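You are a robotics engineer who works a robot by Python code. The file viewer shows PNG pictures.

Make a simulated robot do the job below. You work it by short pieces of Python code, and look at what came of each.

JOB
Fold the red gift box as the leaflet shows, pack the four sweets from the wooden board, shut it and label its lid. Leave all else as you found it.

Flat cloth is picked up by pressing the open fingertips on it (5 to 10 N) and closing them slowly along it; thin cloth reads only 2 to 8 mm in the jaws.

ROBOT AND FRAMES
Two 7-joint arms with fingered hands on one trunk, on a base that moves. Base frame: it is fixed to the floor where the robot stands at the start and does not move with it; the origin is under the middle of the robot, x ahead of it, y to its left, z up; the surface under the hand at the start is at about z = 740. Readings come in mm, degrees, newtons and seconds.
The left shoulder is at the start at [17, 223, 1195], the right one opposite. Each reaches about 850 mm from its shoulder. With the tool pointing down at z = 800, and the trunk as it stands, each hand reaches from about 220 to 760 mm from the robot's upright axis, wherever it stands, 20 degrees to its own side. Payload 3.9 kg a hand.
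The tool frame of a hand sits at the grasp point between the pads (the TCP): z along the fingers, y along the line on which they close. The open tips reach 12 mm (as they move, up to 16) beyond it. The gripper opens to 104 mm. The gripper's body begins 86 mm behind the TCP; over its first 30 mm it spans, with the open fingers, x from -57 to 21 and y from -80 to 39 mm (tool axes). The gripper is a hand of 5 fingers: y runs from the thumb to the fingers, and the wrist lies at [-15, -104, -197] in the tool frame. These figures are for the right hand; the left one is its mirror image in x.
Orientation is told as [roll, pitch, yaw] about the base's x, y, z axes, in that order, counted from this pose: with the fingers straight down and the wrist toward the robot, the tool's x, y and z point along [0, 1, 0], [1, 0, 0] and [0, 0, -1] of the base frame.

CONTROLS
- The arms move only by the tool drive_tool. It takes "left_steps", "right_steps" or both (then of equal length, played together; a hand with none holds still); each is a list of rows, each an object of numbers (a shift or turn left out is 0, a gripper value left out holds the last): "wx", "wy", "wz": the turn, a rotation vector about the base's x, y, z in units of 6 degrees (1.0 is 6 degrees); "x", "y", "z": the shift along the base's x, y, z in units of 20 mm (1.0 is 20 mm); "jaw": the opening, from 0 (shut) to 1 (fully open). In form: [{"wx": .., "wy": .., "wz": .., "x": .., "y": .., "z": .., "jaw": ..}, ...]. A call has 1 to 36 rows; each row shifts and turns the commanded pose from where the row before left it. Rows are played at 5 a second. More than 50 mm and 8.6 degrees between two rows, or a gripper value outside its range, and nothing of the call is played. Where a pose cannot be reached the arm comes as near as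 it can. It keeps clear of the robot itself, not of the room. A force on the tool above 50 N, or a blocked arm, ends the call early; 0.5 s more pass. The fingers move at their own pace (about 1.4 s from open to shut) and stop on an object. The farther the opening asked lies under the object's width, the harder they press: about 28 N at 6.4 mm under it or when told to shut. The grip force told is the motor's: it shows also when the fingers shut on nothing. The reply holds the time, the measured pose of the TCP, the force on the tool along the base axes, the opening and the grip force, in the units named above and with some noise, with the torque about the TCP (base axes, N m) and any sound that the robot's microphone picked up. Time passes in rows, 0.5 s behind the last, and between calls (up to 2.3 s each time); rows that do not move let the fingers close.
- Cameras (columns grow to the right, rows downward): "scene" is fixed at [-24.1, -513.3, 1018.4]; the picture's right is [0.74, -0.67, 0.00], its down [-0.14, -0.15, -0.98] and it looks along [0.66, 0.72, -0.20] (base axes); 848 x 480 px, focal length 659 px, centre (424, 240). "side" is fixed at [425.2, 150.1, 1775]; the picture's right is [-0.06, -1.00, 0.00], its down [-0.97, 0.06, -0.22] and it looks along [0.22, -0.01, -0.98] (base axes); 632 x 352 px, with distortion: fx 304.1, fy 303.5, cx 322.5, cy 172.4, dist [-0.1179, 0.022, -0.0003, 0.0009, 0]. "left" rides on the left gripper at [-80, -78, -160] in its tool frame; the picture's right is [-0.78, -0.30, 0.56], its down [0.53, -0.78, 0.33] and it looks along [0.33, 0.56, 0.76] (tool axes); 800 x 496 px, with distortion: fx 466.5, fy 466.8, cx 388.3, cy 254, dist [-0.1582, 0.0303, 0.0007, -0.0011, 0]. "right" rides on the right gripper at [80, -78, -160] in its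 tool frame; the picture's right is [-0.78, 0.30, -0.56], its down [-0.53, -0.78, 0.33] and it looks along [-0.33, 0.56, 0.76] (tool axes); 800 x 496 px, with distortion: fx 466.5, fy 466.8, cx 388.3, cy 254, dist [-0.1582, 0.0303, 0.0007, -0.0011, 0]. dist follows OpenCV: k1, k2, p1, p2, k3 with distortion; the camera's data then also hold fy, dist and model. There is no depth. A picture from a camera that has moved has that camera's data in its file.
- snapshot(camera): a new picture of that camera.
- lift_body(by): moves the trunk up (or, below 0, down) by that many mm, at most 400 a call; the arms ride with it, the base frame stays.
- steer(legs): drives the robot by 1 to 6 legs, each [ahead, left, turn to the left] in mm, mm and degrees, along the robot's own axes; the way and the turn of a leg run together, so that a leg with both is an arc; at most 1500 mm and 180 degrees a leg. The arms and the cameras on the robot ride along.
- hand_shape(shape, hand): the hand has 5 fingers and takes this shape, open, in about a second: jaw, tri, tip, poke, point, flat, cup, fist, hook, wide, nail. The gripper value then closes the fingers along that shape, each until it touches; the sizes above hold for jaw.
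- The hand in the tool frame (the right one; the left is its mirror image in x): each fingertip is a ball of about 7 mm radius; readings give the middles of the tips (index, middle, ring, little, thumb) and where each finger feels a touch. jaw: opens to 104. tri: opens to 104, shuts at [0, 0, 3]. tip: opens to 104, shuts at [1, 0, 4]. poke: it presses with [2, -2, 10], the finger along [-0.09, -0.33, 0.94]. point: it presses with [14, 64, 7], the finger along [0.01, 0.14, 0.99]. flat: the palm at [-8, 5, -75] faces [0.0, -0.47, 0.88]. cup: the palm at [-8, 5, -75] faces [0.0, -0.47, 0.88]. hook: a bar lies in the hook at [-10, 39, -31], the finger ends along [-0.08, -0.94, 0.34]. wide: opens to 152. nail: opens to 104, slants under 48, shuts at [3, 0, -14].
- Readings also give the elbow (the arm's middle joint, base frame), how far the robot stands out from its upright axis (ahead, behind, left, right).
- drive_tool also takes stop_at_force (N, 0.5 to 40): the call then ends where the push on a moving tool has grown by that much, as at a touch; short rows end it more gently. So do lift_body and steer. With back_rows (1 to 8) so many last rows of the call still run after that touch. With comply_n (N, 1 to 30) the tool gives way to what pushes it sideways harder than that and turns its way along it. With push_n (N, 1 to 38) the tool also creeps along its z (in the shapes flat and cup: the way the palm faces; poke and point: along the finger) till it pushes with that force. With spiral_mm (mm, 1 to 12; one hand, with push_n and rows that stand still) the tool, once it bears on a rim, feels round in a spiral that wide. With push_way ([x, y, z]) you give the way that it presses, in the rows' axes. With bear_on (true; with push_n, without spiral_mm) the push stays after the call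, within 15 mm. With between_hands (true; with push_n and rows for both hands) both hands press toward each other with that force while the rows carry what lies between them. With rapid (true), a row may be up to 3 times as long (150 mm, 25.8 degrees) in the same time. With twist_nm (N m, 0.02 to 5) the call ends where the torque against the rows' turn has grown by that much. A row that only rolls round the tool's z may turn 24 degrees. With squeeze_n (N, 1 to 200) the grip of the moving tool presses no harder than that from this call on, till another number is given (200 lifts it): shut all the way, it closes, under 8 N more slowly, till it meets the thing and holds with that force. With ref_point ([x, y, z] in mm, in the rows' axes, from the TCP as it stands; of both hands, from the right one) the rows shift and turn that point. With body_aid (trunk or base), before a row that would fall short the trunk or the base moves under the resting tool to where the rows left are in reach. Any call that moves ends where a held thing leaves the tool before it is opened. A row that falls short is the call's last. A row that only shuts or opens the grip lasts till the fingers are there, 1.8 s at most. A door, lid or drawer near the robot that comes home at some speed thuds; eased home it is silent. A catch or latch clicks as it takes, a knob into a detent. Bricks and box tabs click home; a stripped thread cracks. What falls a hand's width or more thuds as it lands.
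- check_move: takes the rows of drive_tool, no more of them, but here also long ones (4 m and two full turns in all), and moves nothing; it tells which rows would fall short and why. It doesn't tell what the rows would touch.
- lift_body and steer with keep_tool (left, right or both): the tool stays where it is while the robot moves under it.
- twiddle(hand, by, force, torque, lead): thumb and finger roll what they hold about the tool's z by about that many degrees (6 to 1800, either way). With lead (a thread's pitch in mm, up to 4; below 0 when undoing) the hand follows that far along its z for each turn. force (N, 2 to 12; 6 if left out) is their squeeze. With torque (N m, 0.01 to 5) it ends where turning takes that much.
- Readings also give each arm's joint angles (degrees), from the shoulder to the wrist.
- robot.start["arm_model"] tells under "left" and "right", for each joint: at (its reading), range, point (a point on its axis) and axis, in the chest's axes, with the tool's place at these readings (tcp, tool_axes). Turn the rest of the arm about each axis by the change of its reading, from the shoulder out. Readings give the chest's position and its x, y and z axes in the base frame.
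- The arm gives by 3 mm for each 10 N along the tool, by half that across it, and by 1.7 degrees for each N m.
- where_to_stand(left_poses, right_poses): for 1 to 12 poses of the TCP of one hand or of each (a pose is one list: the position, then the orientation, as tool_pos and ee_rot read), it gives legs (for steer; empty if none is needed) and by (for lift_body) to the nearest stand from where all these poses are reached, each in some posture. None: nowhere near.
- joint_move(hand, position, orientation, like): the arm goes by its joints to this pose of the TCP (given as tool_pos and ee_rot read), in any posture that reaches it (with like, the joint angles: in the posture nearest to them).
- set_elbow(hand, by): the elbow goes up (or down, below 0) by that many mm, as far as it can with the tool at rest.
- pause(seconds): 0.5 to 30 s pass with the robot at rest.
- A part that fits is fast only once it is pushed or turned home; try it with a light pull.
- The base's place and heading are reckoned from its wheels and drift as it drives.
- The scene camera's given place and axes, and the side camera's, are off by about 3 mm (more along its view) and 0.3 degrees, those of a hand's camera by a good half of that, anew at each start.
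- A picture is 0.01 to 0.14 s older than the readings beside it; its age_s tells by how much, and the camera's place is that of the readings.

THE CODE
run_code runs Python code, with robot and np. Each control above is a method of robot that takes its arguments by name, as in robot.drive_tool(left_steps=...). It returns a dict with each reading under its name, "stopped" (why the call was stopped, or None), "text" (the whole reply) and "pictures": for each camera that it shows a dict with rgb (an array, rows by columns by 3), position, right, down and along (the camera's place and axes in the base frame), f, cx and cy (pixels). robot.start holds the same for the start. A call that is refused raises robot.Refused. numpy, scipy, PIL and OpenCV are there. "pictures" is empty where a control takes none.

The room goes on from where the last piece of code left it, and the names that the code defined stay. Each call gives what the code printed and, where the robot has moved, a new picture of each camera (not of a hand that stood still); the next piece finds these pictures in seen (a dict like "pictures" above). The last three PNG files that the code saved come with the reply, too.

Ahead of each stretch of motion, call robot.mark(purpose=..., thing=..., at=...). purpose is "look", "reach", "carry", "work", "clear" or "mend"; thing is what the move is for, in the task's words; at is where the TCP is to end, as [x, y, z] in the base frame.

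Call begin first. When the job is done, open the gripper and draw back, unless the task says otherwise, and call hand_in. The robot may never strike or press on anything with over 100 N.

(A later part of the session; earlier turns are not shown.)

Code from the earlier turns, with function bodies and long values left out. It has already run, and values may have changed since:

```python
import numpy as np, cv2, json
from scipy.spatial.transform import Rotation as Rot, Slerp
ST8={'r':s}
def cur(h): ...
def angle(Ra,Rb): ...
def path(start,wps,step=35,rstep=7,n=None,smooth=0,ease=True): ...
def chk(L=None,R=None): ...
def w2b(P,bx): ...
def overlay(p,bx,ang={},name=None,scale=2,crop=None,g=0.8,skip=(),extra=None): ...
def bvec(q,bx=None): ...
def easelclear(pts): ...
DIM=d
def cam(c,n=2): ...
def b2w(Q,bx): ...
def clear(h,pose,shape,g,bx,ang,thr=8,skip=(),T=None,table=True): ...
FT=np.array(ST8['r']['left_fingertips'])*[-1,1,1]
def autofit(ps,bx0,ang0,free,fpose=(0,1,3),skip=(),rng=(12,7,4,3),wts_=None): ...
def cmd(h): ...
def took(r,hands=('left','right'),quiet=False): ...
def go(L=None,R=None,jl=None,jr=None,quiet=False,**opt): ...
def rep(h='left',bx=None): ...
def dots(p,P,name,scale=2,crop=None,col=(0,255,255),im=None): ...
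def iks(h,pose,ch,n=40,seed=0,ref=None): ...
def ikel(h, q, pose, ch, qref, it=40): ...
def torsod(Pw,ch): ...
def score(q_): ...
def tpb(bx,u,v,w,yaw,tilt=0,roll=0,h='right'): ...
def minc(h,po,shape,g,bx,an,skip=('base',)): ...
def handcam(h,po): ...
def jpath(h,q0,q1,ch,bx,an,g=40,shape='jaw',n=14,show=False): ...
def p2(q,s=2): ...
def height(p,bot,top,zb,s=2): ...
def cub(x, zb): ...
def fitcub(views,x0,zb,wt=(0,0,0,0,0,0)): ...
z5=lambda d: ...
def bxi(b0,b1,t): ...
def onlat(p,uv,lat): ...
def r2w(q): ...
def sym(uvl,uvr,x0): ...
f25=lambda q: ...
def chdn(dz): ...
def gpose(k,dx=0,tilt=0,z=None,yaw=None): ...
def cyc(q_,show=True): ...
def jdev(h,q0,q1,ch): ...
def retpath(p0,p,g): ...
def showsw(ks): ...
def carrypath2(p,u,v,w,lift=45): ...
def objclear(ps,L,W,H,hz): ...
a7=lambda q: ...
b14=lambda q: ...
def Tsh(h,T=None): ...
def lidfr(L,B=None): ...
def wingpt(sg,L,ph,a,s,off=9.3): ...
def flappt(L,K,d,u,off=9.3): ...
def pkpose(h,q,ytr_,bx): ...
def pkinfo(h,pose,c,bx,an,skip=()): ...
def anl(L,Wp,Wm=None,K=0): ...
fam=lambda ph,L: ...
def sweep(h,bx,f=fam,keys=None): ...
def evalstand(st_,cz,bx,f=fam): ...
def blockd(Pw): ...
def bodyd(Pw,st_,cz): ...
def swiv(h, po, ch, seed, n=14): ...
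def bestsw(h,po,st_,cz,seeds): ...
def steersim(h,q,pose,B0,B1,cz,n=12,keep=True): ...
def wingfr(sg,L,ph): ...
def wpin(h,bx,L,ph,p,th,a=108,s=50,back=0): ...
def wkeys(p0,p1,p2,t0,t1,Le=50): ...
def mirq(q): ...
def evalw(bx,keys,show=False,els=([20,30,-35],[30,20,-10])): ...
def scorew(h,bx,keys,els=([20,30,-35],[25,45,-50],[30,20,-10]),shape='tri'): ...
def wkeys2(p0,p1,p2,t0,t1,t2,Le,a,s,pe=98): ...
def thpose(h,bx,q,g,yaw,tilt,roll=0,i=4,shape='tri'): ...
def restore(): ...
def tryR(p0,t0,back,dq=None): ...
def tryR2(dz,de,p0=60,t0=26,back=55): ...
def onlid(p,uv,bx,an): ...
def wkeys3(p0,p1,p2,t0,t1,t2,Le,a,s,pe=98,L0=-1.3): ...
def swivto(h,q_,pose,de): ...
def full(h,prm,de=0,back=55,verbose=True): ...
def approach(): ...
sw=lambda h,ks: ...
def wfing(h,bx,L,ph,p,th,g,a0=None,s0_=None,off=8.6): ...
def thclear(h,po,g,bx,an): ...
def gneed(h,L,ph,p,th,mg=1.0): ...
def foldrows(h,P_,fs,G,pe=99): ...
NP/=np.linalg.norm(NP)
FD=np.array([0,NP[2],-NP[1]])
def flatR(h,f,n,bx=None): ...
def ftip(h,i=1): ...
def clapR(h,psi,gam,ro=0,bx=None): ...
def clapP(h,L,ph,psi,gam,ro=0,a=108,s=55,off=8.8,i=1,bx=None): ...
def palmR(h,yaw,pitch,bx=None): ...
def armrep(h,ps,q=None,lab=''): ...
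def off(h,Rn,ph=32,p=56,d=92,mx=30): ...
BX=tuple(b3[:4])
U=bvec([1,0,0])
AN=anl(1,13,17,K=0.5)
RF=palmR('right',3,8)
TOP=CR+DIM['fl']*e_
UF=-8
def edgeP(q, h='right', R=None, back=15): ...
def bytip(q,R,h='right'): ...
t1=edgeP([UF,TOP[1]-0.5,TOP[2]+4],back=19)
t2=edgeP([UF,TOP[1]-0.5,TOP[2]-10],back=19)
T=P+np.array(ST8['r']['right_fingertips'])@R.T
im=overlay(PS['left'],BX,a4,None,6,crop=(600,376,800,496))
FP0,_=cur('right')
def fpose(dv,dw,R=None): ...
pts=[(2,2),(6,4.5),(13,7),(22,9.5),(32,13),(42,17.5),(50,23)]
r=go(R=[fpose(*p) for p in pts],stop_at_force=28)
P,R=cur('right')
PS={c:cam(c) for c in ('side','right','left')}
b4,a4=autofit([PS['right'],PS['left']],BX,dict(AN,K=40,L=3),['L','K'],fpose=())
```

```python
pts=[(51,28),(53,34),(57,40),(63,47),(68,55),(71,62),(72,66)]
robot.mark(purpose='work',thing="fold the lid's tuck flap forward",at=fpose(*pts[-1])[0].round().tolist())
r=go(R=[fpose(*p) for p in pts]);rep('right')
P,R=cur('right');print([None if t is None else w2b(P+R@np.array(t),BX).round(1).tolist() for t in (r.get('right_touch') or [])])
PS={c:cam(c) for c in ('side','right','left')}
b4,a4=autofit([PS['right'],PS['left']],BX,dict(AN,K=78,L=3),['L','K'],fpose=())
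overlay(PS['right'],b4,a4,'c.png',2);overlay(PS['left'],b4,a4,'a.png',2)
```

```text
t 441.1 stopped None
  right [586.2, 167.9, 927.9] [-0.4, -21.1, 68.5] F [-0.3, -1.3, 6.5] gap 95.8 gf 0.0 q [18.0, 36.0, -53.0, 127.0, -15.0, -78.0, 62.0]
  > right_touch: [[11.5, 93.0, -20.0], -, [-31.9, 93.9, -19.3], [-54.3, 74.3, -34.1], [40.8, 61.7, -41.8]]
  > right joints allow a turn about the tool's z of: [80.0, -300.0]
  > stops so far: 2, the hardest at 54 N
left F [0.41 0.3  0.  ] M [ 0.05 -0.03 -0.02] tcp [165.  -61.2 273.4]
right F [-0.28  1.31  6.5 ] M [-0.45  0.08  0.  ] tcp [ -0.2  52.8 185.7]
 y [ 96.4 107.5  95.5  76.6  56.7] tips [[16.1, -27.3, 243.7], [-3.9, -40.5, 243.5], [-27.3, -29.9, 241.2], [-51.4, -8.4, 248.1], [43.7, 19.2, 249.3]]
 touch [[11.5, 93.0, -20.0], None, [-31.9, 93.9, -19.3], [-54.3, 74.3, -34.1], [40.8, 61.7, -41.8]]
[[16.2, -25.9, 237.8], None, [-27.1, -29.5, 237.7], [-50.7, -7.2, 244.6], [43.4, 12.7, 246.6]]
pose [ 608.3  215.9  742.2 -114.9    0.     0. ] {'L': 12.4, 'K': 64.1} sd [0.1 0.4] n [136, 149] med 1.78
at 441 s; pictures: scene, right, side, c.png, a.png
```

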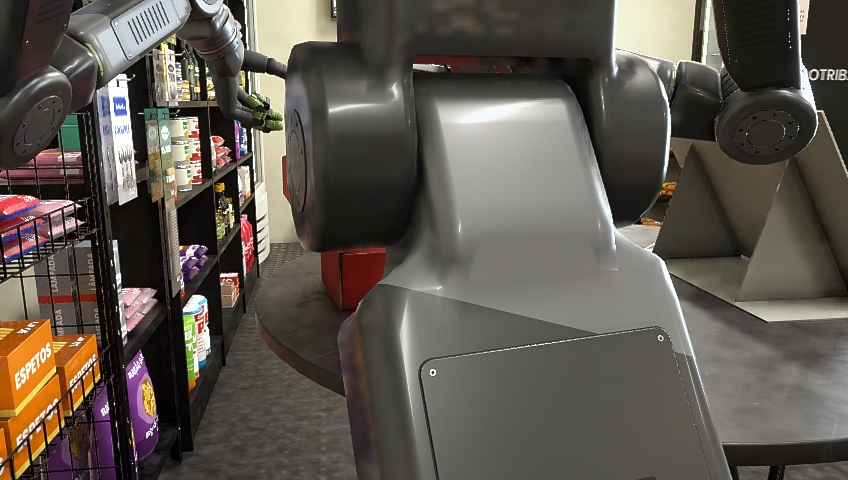

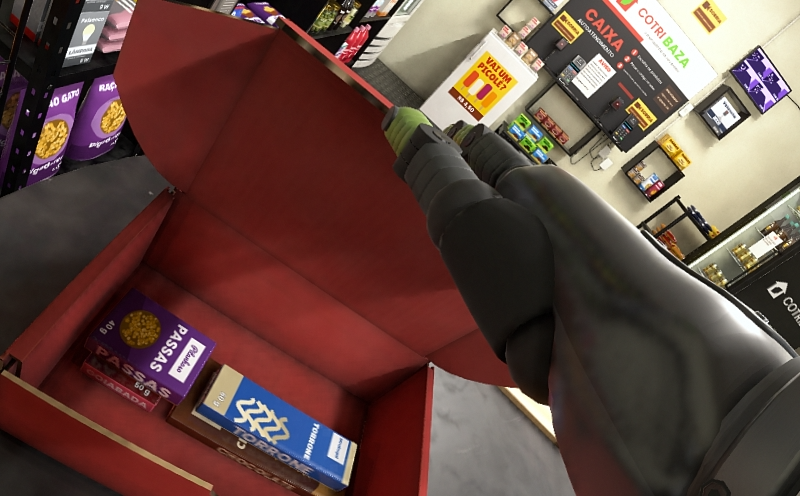

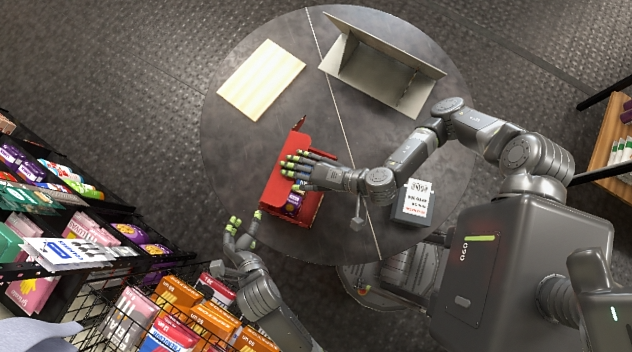

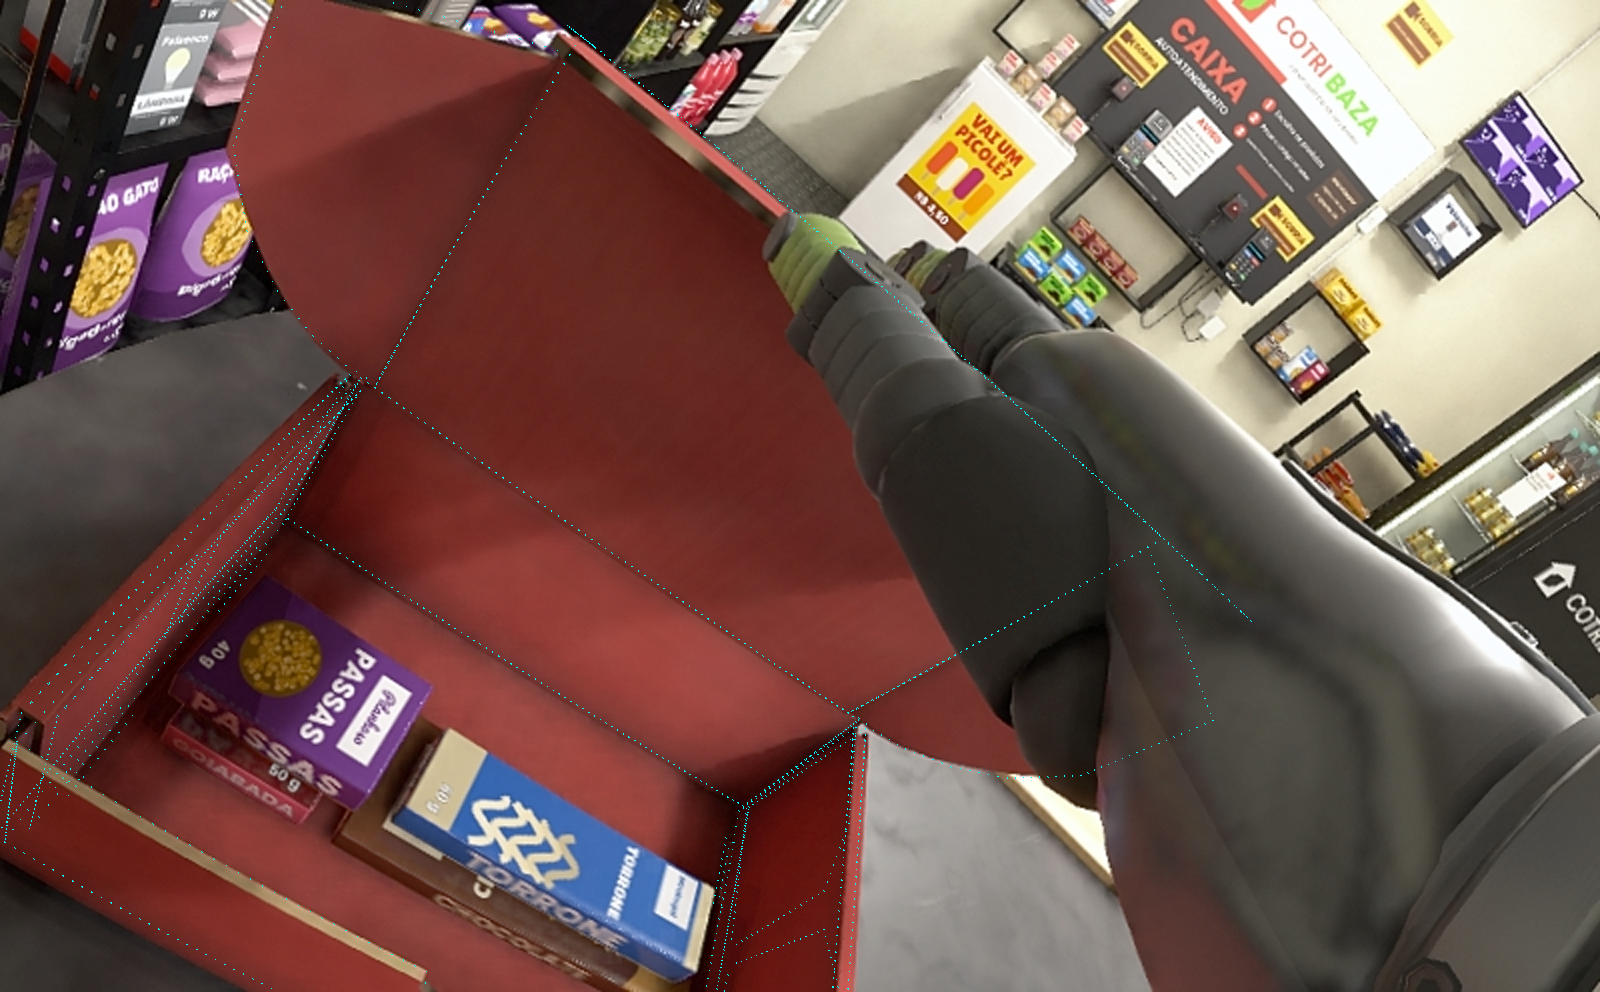

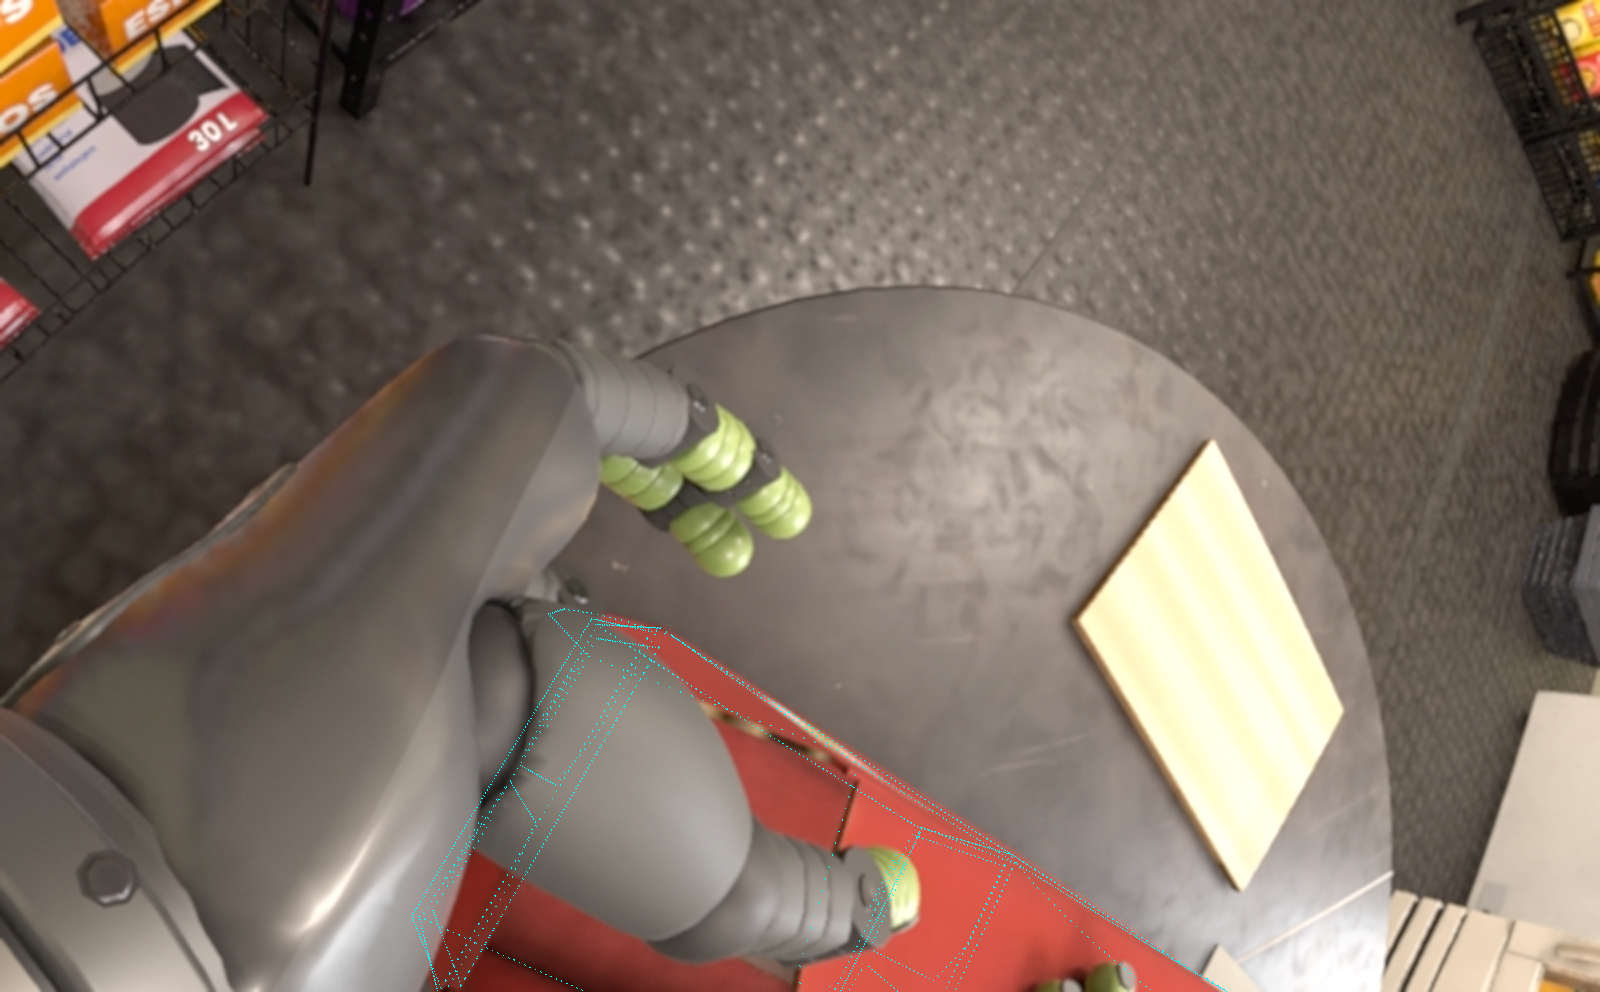

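```python
def crease(L): H,e,n=lidfr(L);return H+DIM['dl']*e
def rotu(deg): return Rot.from_rotvec(-U*np.radians(deg)).as_matrix()   # + : top toward the front (closing sense)
print((w2b(b2w([0,0,0],BX)+rotu(30)@[0,0,100.],BX)).round())
c0=cmd('right');C0=b2w(crease(12.4),BX)
def ride(t,dK=50,L1=6):
    M=rotu(dK*t);return (b2w(crease(12.4+(L1-12.4)*t),BX)+M@(c0[0]-C0),M@c0[1])
tt=np.r_[0.05,np.linspace(0.15,0.95,8),1];R_=[ride(t) for t in tt]
o=armrep('right',R_);print([[c for c in clear('right',p,'flat',104,BX,anl(12.4-6.4*t,14,17,K=69+56.4*t),thr=25) if c[2]!='K'][:2] for p,t in zip(R_,tt)][-3:]);chk(R=R_)
```

```text
[-0. 50. 87.]
 right err 0 margin 19 |q6| 55 easel 141 rack 585 block 74 torso 99 q [  16.   22.  -61.   74. -100.  -64.  128.] elb [ 665. -198.  974.]
[[(9, 'f1', 'L'), (18, 'f2', 'L')], [(8, 'f1', 'L'), (12, 'flange', 'F')], [(2, 'flange', 'F'), (8, 'f1', 'L')]]
check: every row is in reach
right fingertips at the last pose, as now bent (base frame): [[616.0, 268.0, 956.0], [638.0, 268.0, 966.0], [656.0, 253.0, 958.0], [670.0, 226.0, 946.0], [575.0, 248.0, 925.0]]
at 441 s; pictures: scene, side
```

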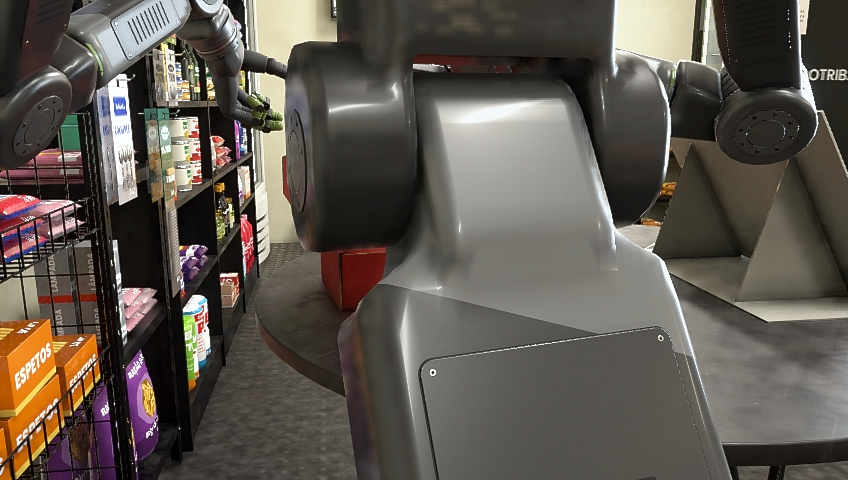

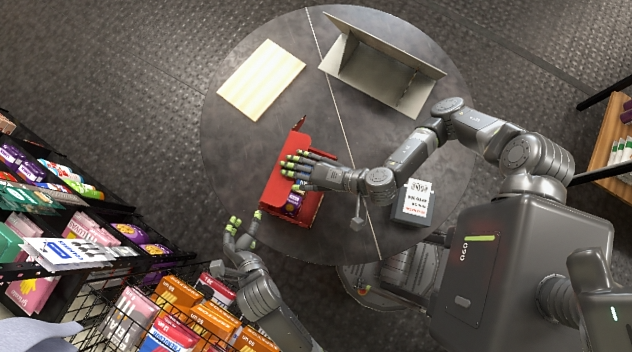

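```python
R_=[ride(t,42,3) for t in tt];o=armrep('right',R_);cc=[c for c in clear('right',R_[-1],'flat',104,BX,anl(3,14,17,K=120),thr=40) if c[2] not in('K','L')];print(cc[:3])
if cc[0][0]>10:
    robot.mark(purpose='work',thing="fold the lid's tuck flap forward",at=R_[-1][0].round().tolist())
    r=go(R=R_);rep('right')
    P,R=cur('right');print([None if t is None else w2b(P+R@np.array(t),BX).round(1).tolist() for t in (r.get('right_touch') or [])])
    PS={c:cam(c) for c in ('side','right','left')}
    b4,a4=autofit([PS['right'],PS['left']],BX,dict(AN,K=115,L=5),['L','K'])
    overlay(PS['right'],b4,a4,'c.png',2);overlay(PS['left'],b4,a4,'a.png',2)
```

```text
right err 0 margin 19 |q6| 55 easel 141 rack 586 block 89 torso 103 q [ 13.  26. -59.  85. -89. -57. 117.] elb [ 677. -217.  978.]
[(29, 'flange', 'F')]
t 443.6 stopped None
  right [622.1, 244.1, 866.2] [-5.1, -62.0, 71.8] F [-0.2, -0.7, 4.5] gap 95.8 gf 0.0 q [13.0, 26.0, -59.0, 86.0, -88.0, -57.0, 116.0]
  > right_touch: [[11.8, 92.9, -19.8], -, -, [-55.2, 72.1, -31.0], -]
  > right joints allow a turn about the tool's z of: [110.0, -310.0]
  > stops so far: 2, the hardest at 54 N
left F [-0.73 -0.34  0.3 ] M [ 0.03 -0.03  0.03] tcp [163.5 -60.9 272.6]
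right F [-0.11  0.72  4.5 ] M [-0.14  0.07 -0.03] tcp [ -0.6 -31.4 124. ]
 y [ 96.1 106.5  98.   73.4  57.1] tips [[16.9, -53.9, 219.9], [-5.1, -63.4, 228.0], [-28.4, -57.4, 223.0], [-52.0, -36.8, 207.5], [42.0, -14.6, 194.9]]
 touch [[11.8, 92.9, -19.8], None, None, [-55.2, 72.1, -31.0], None]
[[16.0, -56.8, 214.8], None, None, [-52.2, -39.8, 204.5], None]
pose [ 607.6  218.7  742.2 -114.9    0.     0. ] {'L': 2.8, 'K': 114.7} sd [1.2 2.4 0.1 1.  1. ] n [61, 76] med 0.33
at 444 s; pictures: scene, right, side, c.png, a.png
```

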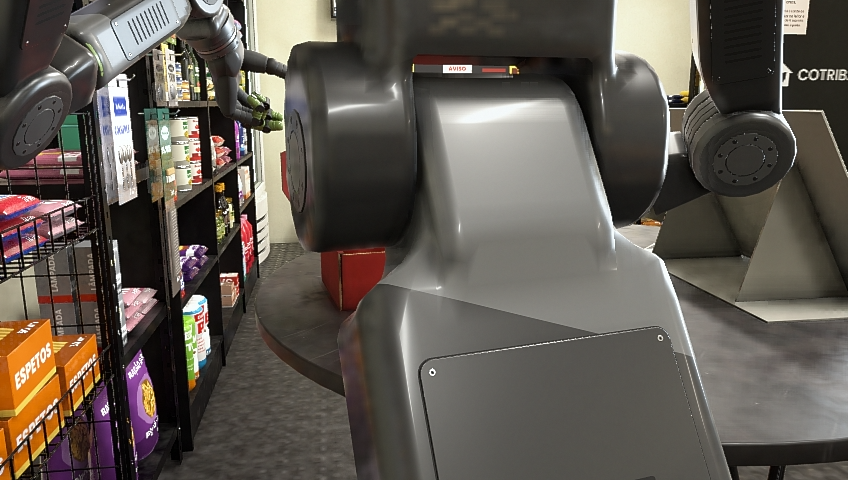

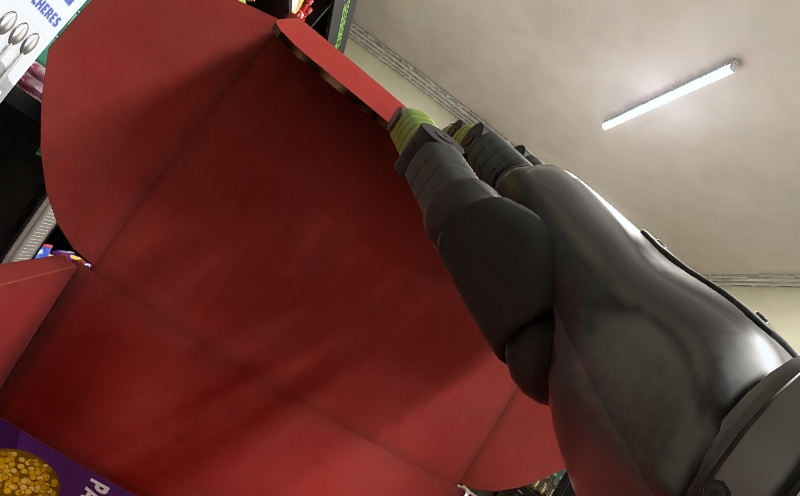

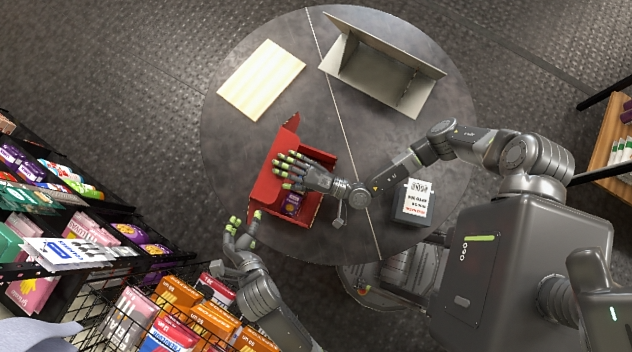

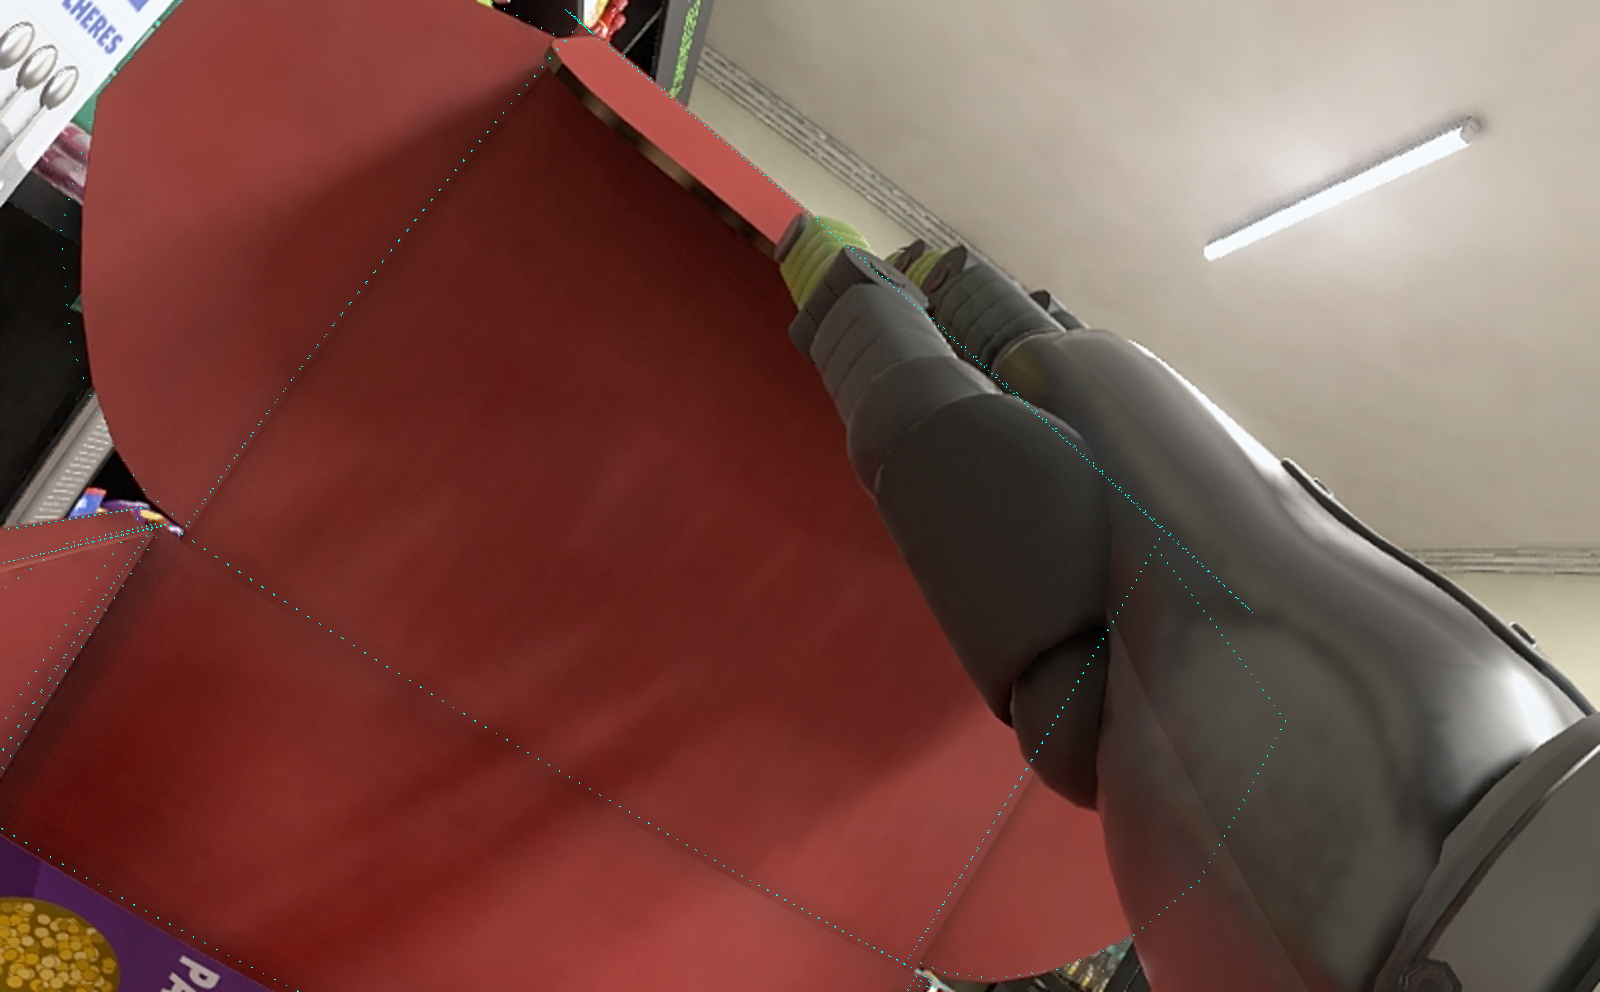

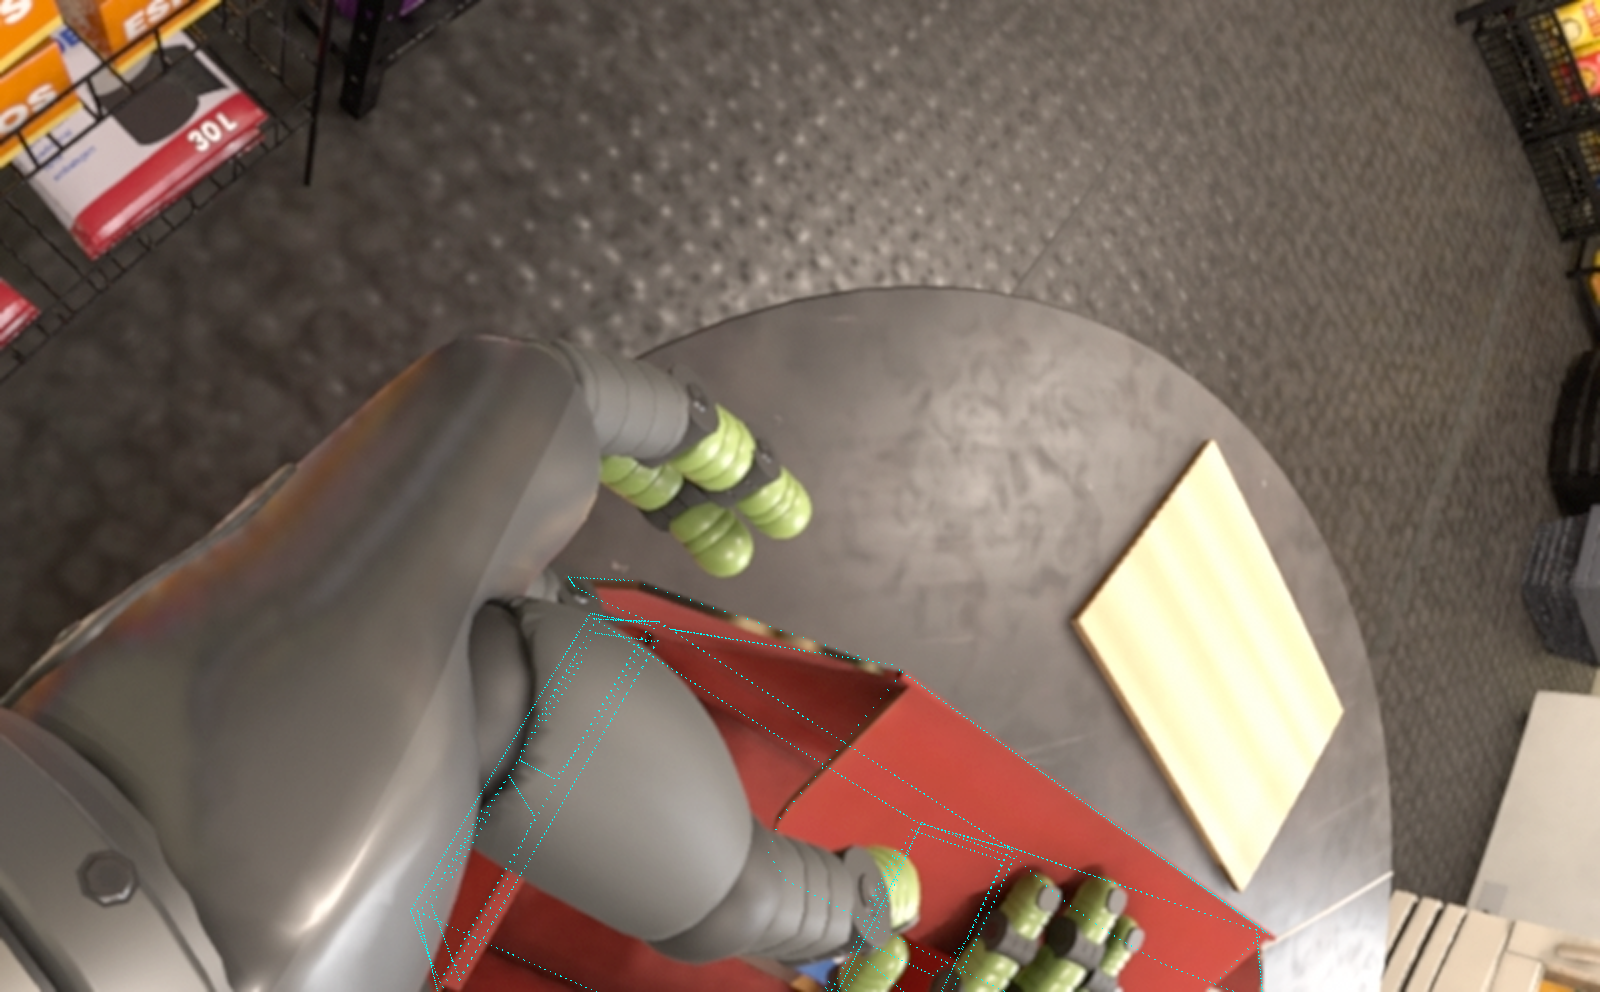

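```python
def clapE(h,L,ph,psi,gm=35,a=116,back=11,extra=0,bx=None):
    """middle finger's distal pad on the wing's outer edge; once the tip would enter the face, the tip rides on it"""
    bx=bx or BX;sg=1 if h=='left' else -1;O,e,t,m=wingfr(sg,L,ph);R=clapR(h,psi,gm,0,bx)
    P=b2w(O+a*e+68.5*t+1.5*m,bx)-R@(ftip(h)-back*FD+7.3*NP)
    d=(w2b(P+R@ftip(h),bx)-O)@m
    if d<8.8: P=P+bvec(m,bx)*(8.8-d)
    return (P+bvec([-sg*extra,0,0],bx),R)
CK=[(15,12,-12),(15,12,0),(22,13,4),(30,14,7.5),(40,16,9.5),(52,19,8.5),(64,23,7),(76,27,6),(88,30,5.5),(97,32,5)]
c0=cmd('right');t0=w2b(c0[0]+c0[1]@FT[1],BX);print(t0)
push=[(c0[0]+bvec([0,-7*k,-9*k]),c0[1]) for k in (0.4,0.85,1)]
st=clapE('right',2,17,12,extra=-22);sl=Slerp([0,1],Rot.from_matrix([c0[1],st[1]]));print(angle(c0[1],st[1]),w2b(st[0]+st[1]@FT[1],BX))
R1=palmR('right',8,-12);s2=Slerp([0,1],Rot.from_matrix([R1,st[1]]))
way=path(push[-1],[bytip([-8,-38,262],R1),bytip([-70,-10,292],s2(0.25).as_matrix()),bytip([-165,-25,275],s2(0.6).as_matrix()),bytip([-212,-65,225],s2(0.9).as_matrix()),st],smooth=1,step=38,rstep=7.5)
R_=push+way;print(len(R_))
for kk in (55,80): print(kk,[(clear('right',p,'flat',104,BX,anl(3,14,17,K=kk),thr=50)+[(50,)])[0] for p in way])
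o=armrep('right',R_);cl_=[clapE('right',2,ph,ps,extra=ex) for ph,ps,ex in CK];armrep('right',cl_,o[-1][0])
stL=clapE('left',2,13,12,extra=-22);c=cur('left');tl=w2b(c[0]+c[1]@ftip('left'),BX);print(tl,w2b(stL[0]+stL[1]@ftip('left'),BX),angle(c[1],stL[1]))
L_=path(c,[stL],n=len(R_));o=armrep('left',L_);armrep('left',[clapE('left',2,ph,ps,extra=ex) for ph,ps,ex in CK],o[-1][0]);print([(clear('left',p,'flat',104,BX,anl(3,14,17,K=70),thr=50)+[(50,)])[0] for p in L_[::2]])
print([clear('right',p,'flat',104,BX,anl(2,k[0],K=72),thr=10)[:3] for p,k in zip([clapE('right',2,ph,ps) for ph,ps,ex in CK],CK)])
print('push',[c for c in clear('right',push[-1],'flat',104,BX,anl(3,14,17,K=128),thr=40) if c[2] not in 'K'][:3]);chk(L_,R_)
```

```text
[ -6.23785825 -67.82950008 224.6182226 ]
110.57195488671917 [-205.21248667  -78.29918408  187.9921313 ]
21
55 [(7, 'f1', 'K'), (1, 'f1', 'K'), (-3, 'f1', 'K'), (-7, 'f1', 'K'), (-6, 'f1', 'K'), (5, 'f1', 'K'), (13, 'f1', 'K'), (13, 'f1', 'K'), (15, 'f1', 'K'), (24, 'f1', 'K'), (35, 'f0', 'K'), (46, 'f0', 'K'), (50,), (43, 'f1', 'Wm'), (34, 'f1', 'Wm'), (28, 'f1', 'Wm'), (23, 'f1', 'Wm'), (23, 'f1', 'Wm')]
80 [(1, 'f1', 'K'), (-7, 'f1', 'K'), (-8, 'f3', 'K'), (6, 'f3', 'K'), (18, 'f3', 'K'), (26, 'f2', 'K'), (31, 'f2', 'K'), (33, 'f2', 'K'), (36, 'f1', 'K'), (40, 'f1', 'K'), (48, 'f1', 'K'), (50,), (50,), (43, 'f1', 'Wm'), (34, 'f1', 'Wm'), (28, 'f1', 'Wm'), (23, 'f1', 'Wm'), (23, 'f1', 'Wm')]
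 right err 0 margin 6 |q6| 15 easel 128 rack 585 block 88 torso 108 q [ 17.  74. -40. 105. 105. -18.  65.] elb [ 837. -318. 1177.]
 right err 0 margin 32 |q6| 16 easel 137 rack 792 block 315 torso 297 q [ 17.  71. -39. 108. 115. -31.  46.] elb [ 832. -310. 1159.]
[ 228.16652794 -120.10631114  209.01020681] [206.34882935 -82.94300473 187.87052857] 13.232122200504037
 left err 0 margin 35 |q6| 52 easel 750 rack 178 block 442 torso 156 q [ 19.  26. -30. 109.  42. -52.  98.] elb [ 31.  77. 995.]
 left err 0 margin 30 |q6| 52 easel 717 rack 197 block 416 torso 153 q [ 23.  27. -39. 110.  57. -53.  84.] elb [  36.   94. 1004.]
[(50, 'f3', 'Wp'), (48, 'f2', 'Wp'), (45, 'f2', 'Wp'), (43, 'f2', 'Wp'), (40, 'f2', 'Wp'), (37, 'f2', 'Wp'), (34, 'f2', 'Wp'), (31, 'f2', 'Wp'), (29, 'f1', 'Wp'), (26, 'f1', 'Wp'), (23, 'f1', 'Wp')]
[[(1, 'f1', 'Wm'), (6, 'f2', 'Wm'), (9, 'f0', 'Wm')], [(1, 'f1', 'Wm'), (6, 'f2', 'Wm'), (9, 'f0', 'Wm')], [(2, 'f1', 'Wm'), (6, 'f2', 'Wm'), (9, 'f0', 'Wm')], [(2, 'f1', 'Wm'), (6, 'f2', 'Wm'), (9, 'f0', 'Wm')], [(2, 'f1', 'Wm'), (6, 'f2', 'Wm'), (8, 'f0', 'Wm')], [(2, 'f1', 'Wm'), (5, 'f0', 'Wm'), (7, 'f2', 'Wm')], [(1, 'f1', 'Wm'), (2, 'f0', 'Wm'), (7, 'f2', 'Wm')], [(0, 'f1', 'Wm'), (1, 'f0', 'Wm'), (9, 'f2', 'Wm')], [(0, 'f0', 'Wm'), (1, 'f1', 'Wm')], [(0, 'f0', 'Wm'), (0, 'f1', 'Wm')]]
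push [(2, 'f1', 'L'), (10, 'f2', 'L'), (12, 'f0', 'L')]
check: every row is in reach
left fingertips at the last pose, as now bent (base frame): [[481.0, 327.0, 972.0], [475.0, 319.0, 958.0], [411.0, 283.0, 986.0], [401.0, 278.0, 979.0], [473.0, 250.0, 1008.0]]
right fingertips at the last pose, as now bent (base frame): [[829.0, 204.0, 956.0], [828.0, 200.0, 932.0], [824.0, 180.0, 918.0], [815.0, 147.0, 915.0], [825.0, 183.0, 1005.0]]
at 444 s; pictures: scene, side
```

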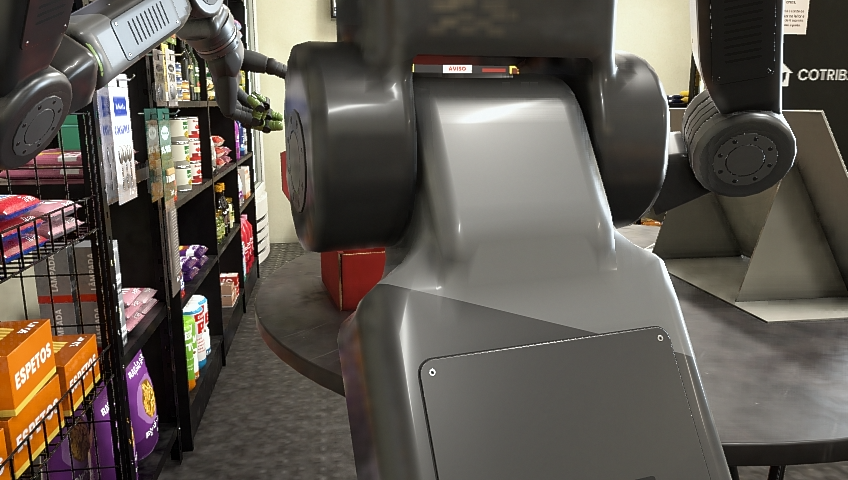

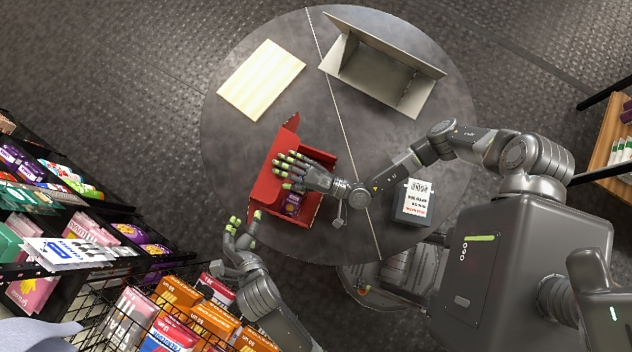

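```python
c0=cmd('right');C0=b2w(crease(3),BX)
push=[(C0+rotu(k)@(c0[0]-C0),rotu(k)@c0[1]) for k in (3.5,7.5,9)]
print('push',[c for c in clear('right',push[-1],'flat',104,BX,anl(3,14,17,K=125),thr=40) if c[2] not in 'KL'][:3])
R1=palmR('right',6,-14);R2=palmR('right',8,6);s2=Slerp([0,1],Rot.from_matrix([R2,st[1]]))
way=path(push[-1],[bytip([-8,-58,262],R1),bytip([-35,-66,298],R2),bytip([-140,-78,292],s2(0.45).as_matrix()),bytip([-205,-80,238],s2(0.85).as_matrix()),st],smooth=1,step=38,rstep=7.5)
R_=push+way;print(len(R_))
for kk in (55,80): print(kk,[(clear('right',p,'flat',104,BX,anl(3,14,17,K=kk),thr=50)+[(50,)])[0] for p in way])
o=armrep('right',R_);print([x[0].round().astype(int).tolist() for x in o[::3]]);o2=armrep('right',cl_,o[-1][0])
pull=[clapE('right',L,97,32,gm=35+(L-2)*0) for L in (2,)]
L_=path(cur('left'),[stL],n=len(R_));chk(L_,R_)
```

```text
push [(-5, 'flange', 'F'), (23, 'palm', 'F'), (26, 'cam', 'F')]
23
55 [(4, 'f1', 'K'), (-4, 'f1', 'K'), (-6, 'f1', 'K'), (-7, 'f0', 'K'), (-9, 'f0', 'K'), (4, 'f0', 'K'), (17, 'f0', 'K'), (23, 'f3', 'K'), (26, 'f3', 'K'), (29, 'f2', 'K'), (35, 'f1', 'K'), (41, 'f1', 'K'), (48, 'f0', 'K'), (50,), (45, 'f2', 'Wm'), (38, 'f2', 'Wm'), (33, 'f2', 'Wm'), (28, 'f2', 'Wm'), (23, 'f1', 'Wm'), (23, 'f1', 'Wm')]
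80 [(-3, 'f1', 'K'), (-8, 'f1', 'K'), (-9, 'f0', 'K'), (-4, 'f3', 'K'), (13, 'f3', 'K'), (33, 'f0', 'K'), (46, 'f0', 'K'), (50,), (49, 'f3', 'K'), (50,), (50,), (50,), (50,), (50,), (45, 'f2', 'Wm'), (38, 'f2', 'Wm'), (33, 'f2', 'Wm'), (28, 'f2', 'Wm'), (23, 'f1', 'Wm'), (23, 'f1', 'Wm')]
 right err 0 margin 13 |q6| 33 easel 99 rack 583 block 78 torso 115 q [  1.  62. -14. 105.  91. -33.  70.] elb [ 805. -331. 1113.]
[[15, 24, -60, 80, -93, -60, 122], [15, 24, -60, 79, -95, -61, 124], [9, 34, -51, 112, -52, -52, 83], [23, 44, -47, 130, -2, -71, 59], [20, 53, -34, 131, 20, -65, 69], [14, 61, -22, 126, 41, -54, 78], [6, 66, -16, 118, 63, -40, 80], [1, 64, -14, 107, 87, -33, 72]]
 right err 0 margin 32 |q6| 31 easel 109 rack 792 block 313 torso 279 q [  4.  60. -17. 108. 101. -44.  53.] elb [ 802. -321. 1103.]
check: every row is in reach
left fingertips at the last pose, as now bent (base frame): [[480.0, 326.0, 974.0], [474.0, 318.0, 959.0], [409.0, 282.0, 987.0], [400.0, 277.0, 980.0], [471.0, 249.0, 1010.0]]
right fingertips at the last pose, as now bent (base frame): [[829.0, 203.0, 956.0], [829.0, 200.0, 932.0], [824.0, 180.0, 918.0], [815.0, 147.0, 915.0], [826.0, 183.0, 1005.0]]
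at 444 s; pictures: scene, side
```

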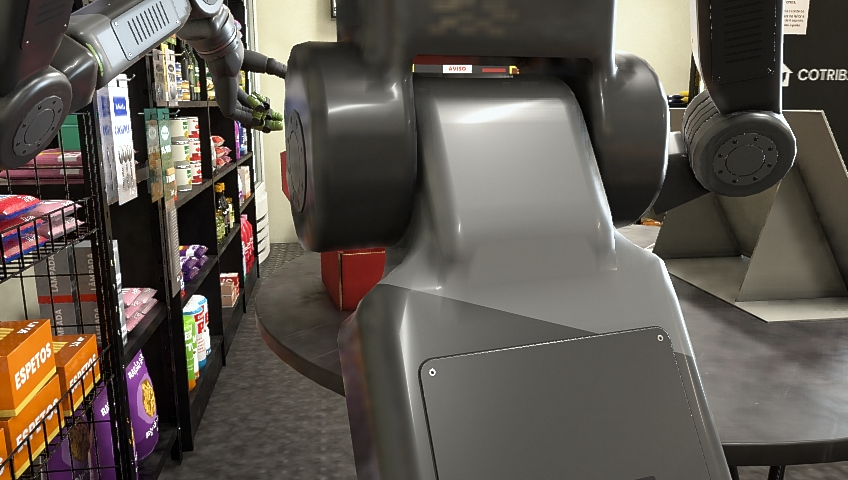

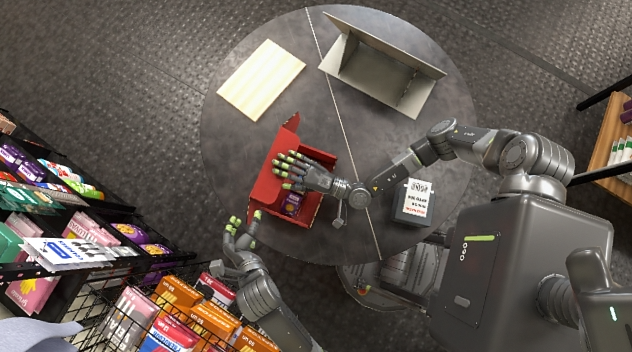

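```python
way=path(c0,[bytip([-8,-60,262],R1),bytip([-35,-66,298],R2),bytip([-140,-78,292],s2(0.45).as_matrix()),bytip([-205,-80,238],s2(0.85).as_matrix()),st],smooth=1,step=38,rstep=7.5)
o=armrep('right',way)
if min(easelclear(x[3]) for x in o)>90:
    robot.mark(purpose='reach',thing="outer edges of the lid's two wings",at=st[0].round().tolist())
    r=robot.hand_shape(shape='flat',hand='left');took(r,('left',),True)
    L_=path(cur('left'),[stL],n=len(way));r=go(L=L_,R=way);rep('right');rep('left');print(r['right_elbow'])
    PS={c:cam(c) for c in ('side','right','left')}
    b4,a4=autofit([PS['side']],BX,dict(AN,K=65,L=3),['L','K'])
    b4,a4=autofit([PS['right'],PS['left']],BX,a4,['L','K','Wp','Wm'])
    overlay(PS['right'],b4,a4,'c.png',2);overlay(PS['left'],b4,a4,'a.png',2);overlay(PS['side'],b4,a4,'b.png',6,crop=(190,90,390,270))
```

```text
right err 0 margin 12 |q6| 31 easel 99 rack 591 block 102 torso 115 q [  1.  63. -15. 105.  92. -31.  70.] elb [ 809. -330. 1119.]
t 449.5 stopped None
  left [471.4, 287.4, 987.8] [-71.4, 30.4, 86.5] F [0.9, -0.5, 0.9] gap 0.1 gf 0.0 q [19.0, 27.0, -31.0, 109.0, 41.0, -52.0, 99.0]
  right [750.1, 153.6, 987.8] [71.9, 30.2, 44.2] F [-0.6, 1.2, 0.3] gap 0.0 gf 0.0 q [3.0, 66.0, -20.0, 104.0, 96.0, -28.0, 67.0]
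  > left joints allow a turn about the tool's z of: [360.0, -120.0]
  > right joints allow a turn about the tool's z of: [150.0, -140.0]
  > stops so far: 2, the hardest at 54 N
left F [-1.03  0.07  0.9 ] M [-0.02  0.05 -0.02] tcp [154.3  -7.2 245.6]
right F [ 1.05 -0.84  0.3 ] M [-0.   -0.02  0.03] tcp [-154.8   -3.3  245.6]
 y [ 96.2 106.5  97.6  76.7  56.4] tips [[-205.7, -83.2, 213.7], [-208.1, -79.8, 189.2], [-211.2, -59.3, 176.0], [-219.8, -27.1, 171.1], [-211.8, -62.1, 262.7]]
 touch None
left F [-1.03  0.07  0.9 ] M [-0.02  0.05 -0.02] tcp [154.3  -7.2 245.6]
right F [ 1.05 -0.84  0.3 ] M [-0.   -0.02  0.03] tcp [-154.8   -3.3  245.6]
 y [ 95.9 106.1  97.6  76.   56.2] tips [[207.2, -85.5, 213.4], [206.3, -83.4, 189.3], [211.1, -62.2, 175.5], [220.2, -30.1, 172.8], [212.0, -65.2, 262.5]]
 touch None
[814.4, -327.8, 1137.8]
pose [ 602.4  214.8  742.2 -115.4    0.     0. ] {'L': -0.4, 'K': 69.9} sd [0.5 0.5 0.2 0.2 4.1] n [405] med 0.49
pose [ 611.8  213.4  742.2 -114.7    0.     0. ] {'L': -0.2, 'K': 69.1, 'Wp': 15.3, 'Wm': 16.2} sd [0.4 0.6 0.2 0.3 1.  0.8 0.8] n [96, 112] med 0.59
at 450 s; pictures: scene, right, left, side, c.png, a.png, b.png
```

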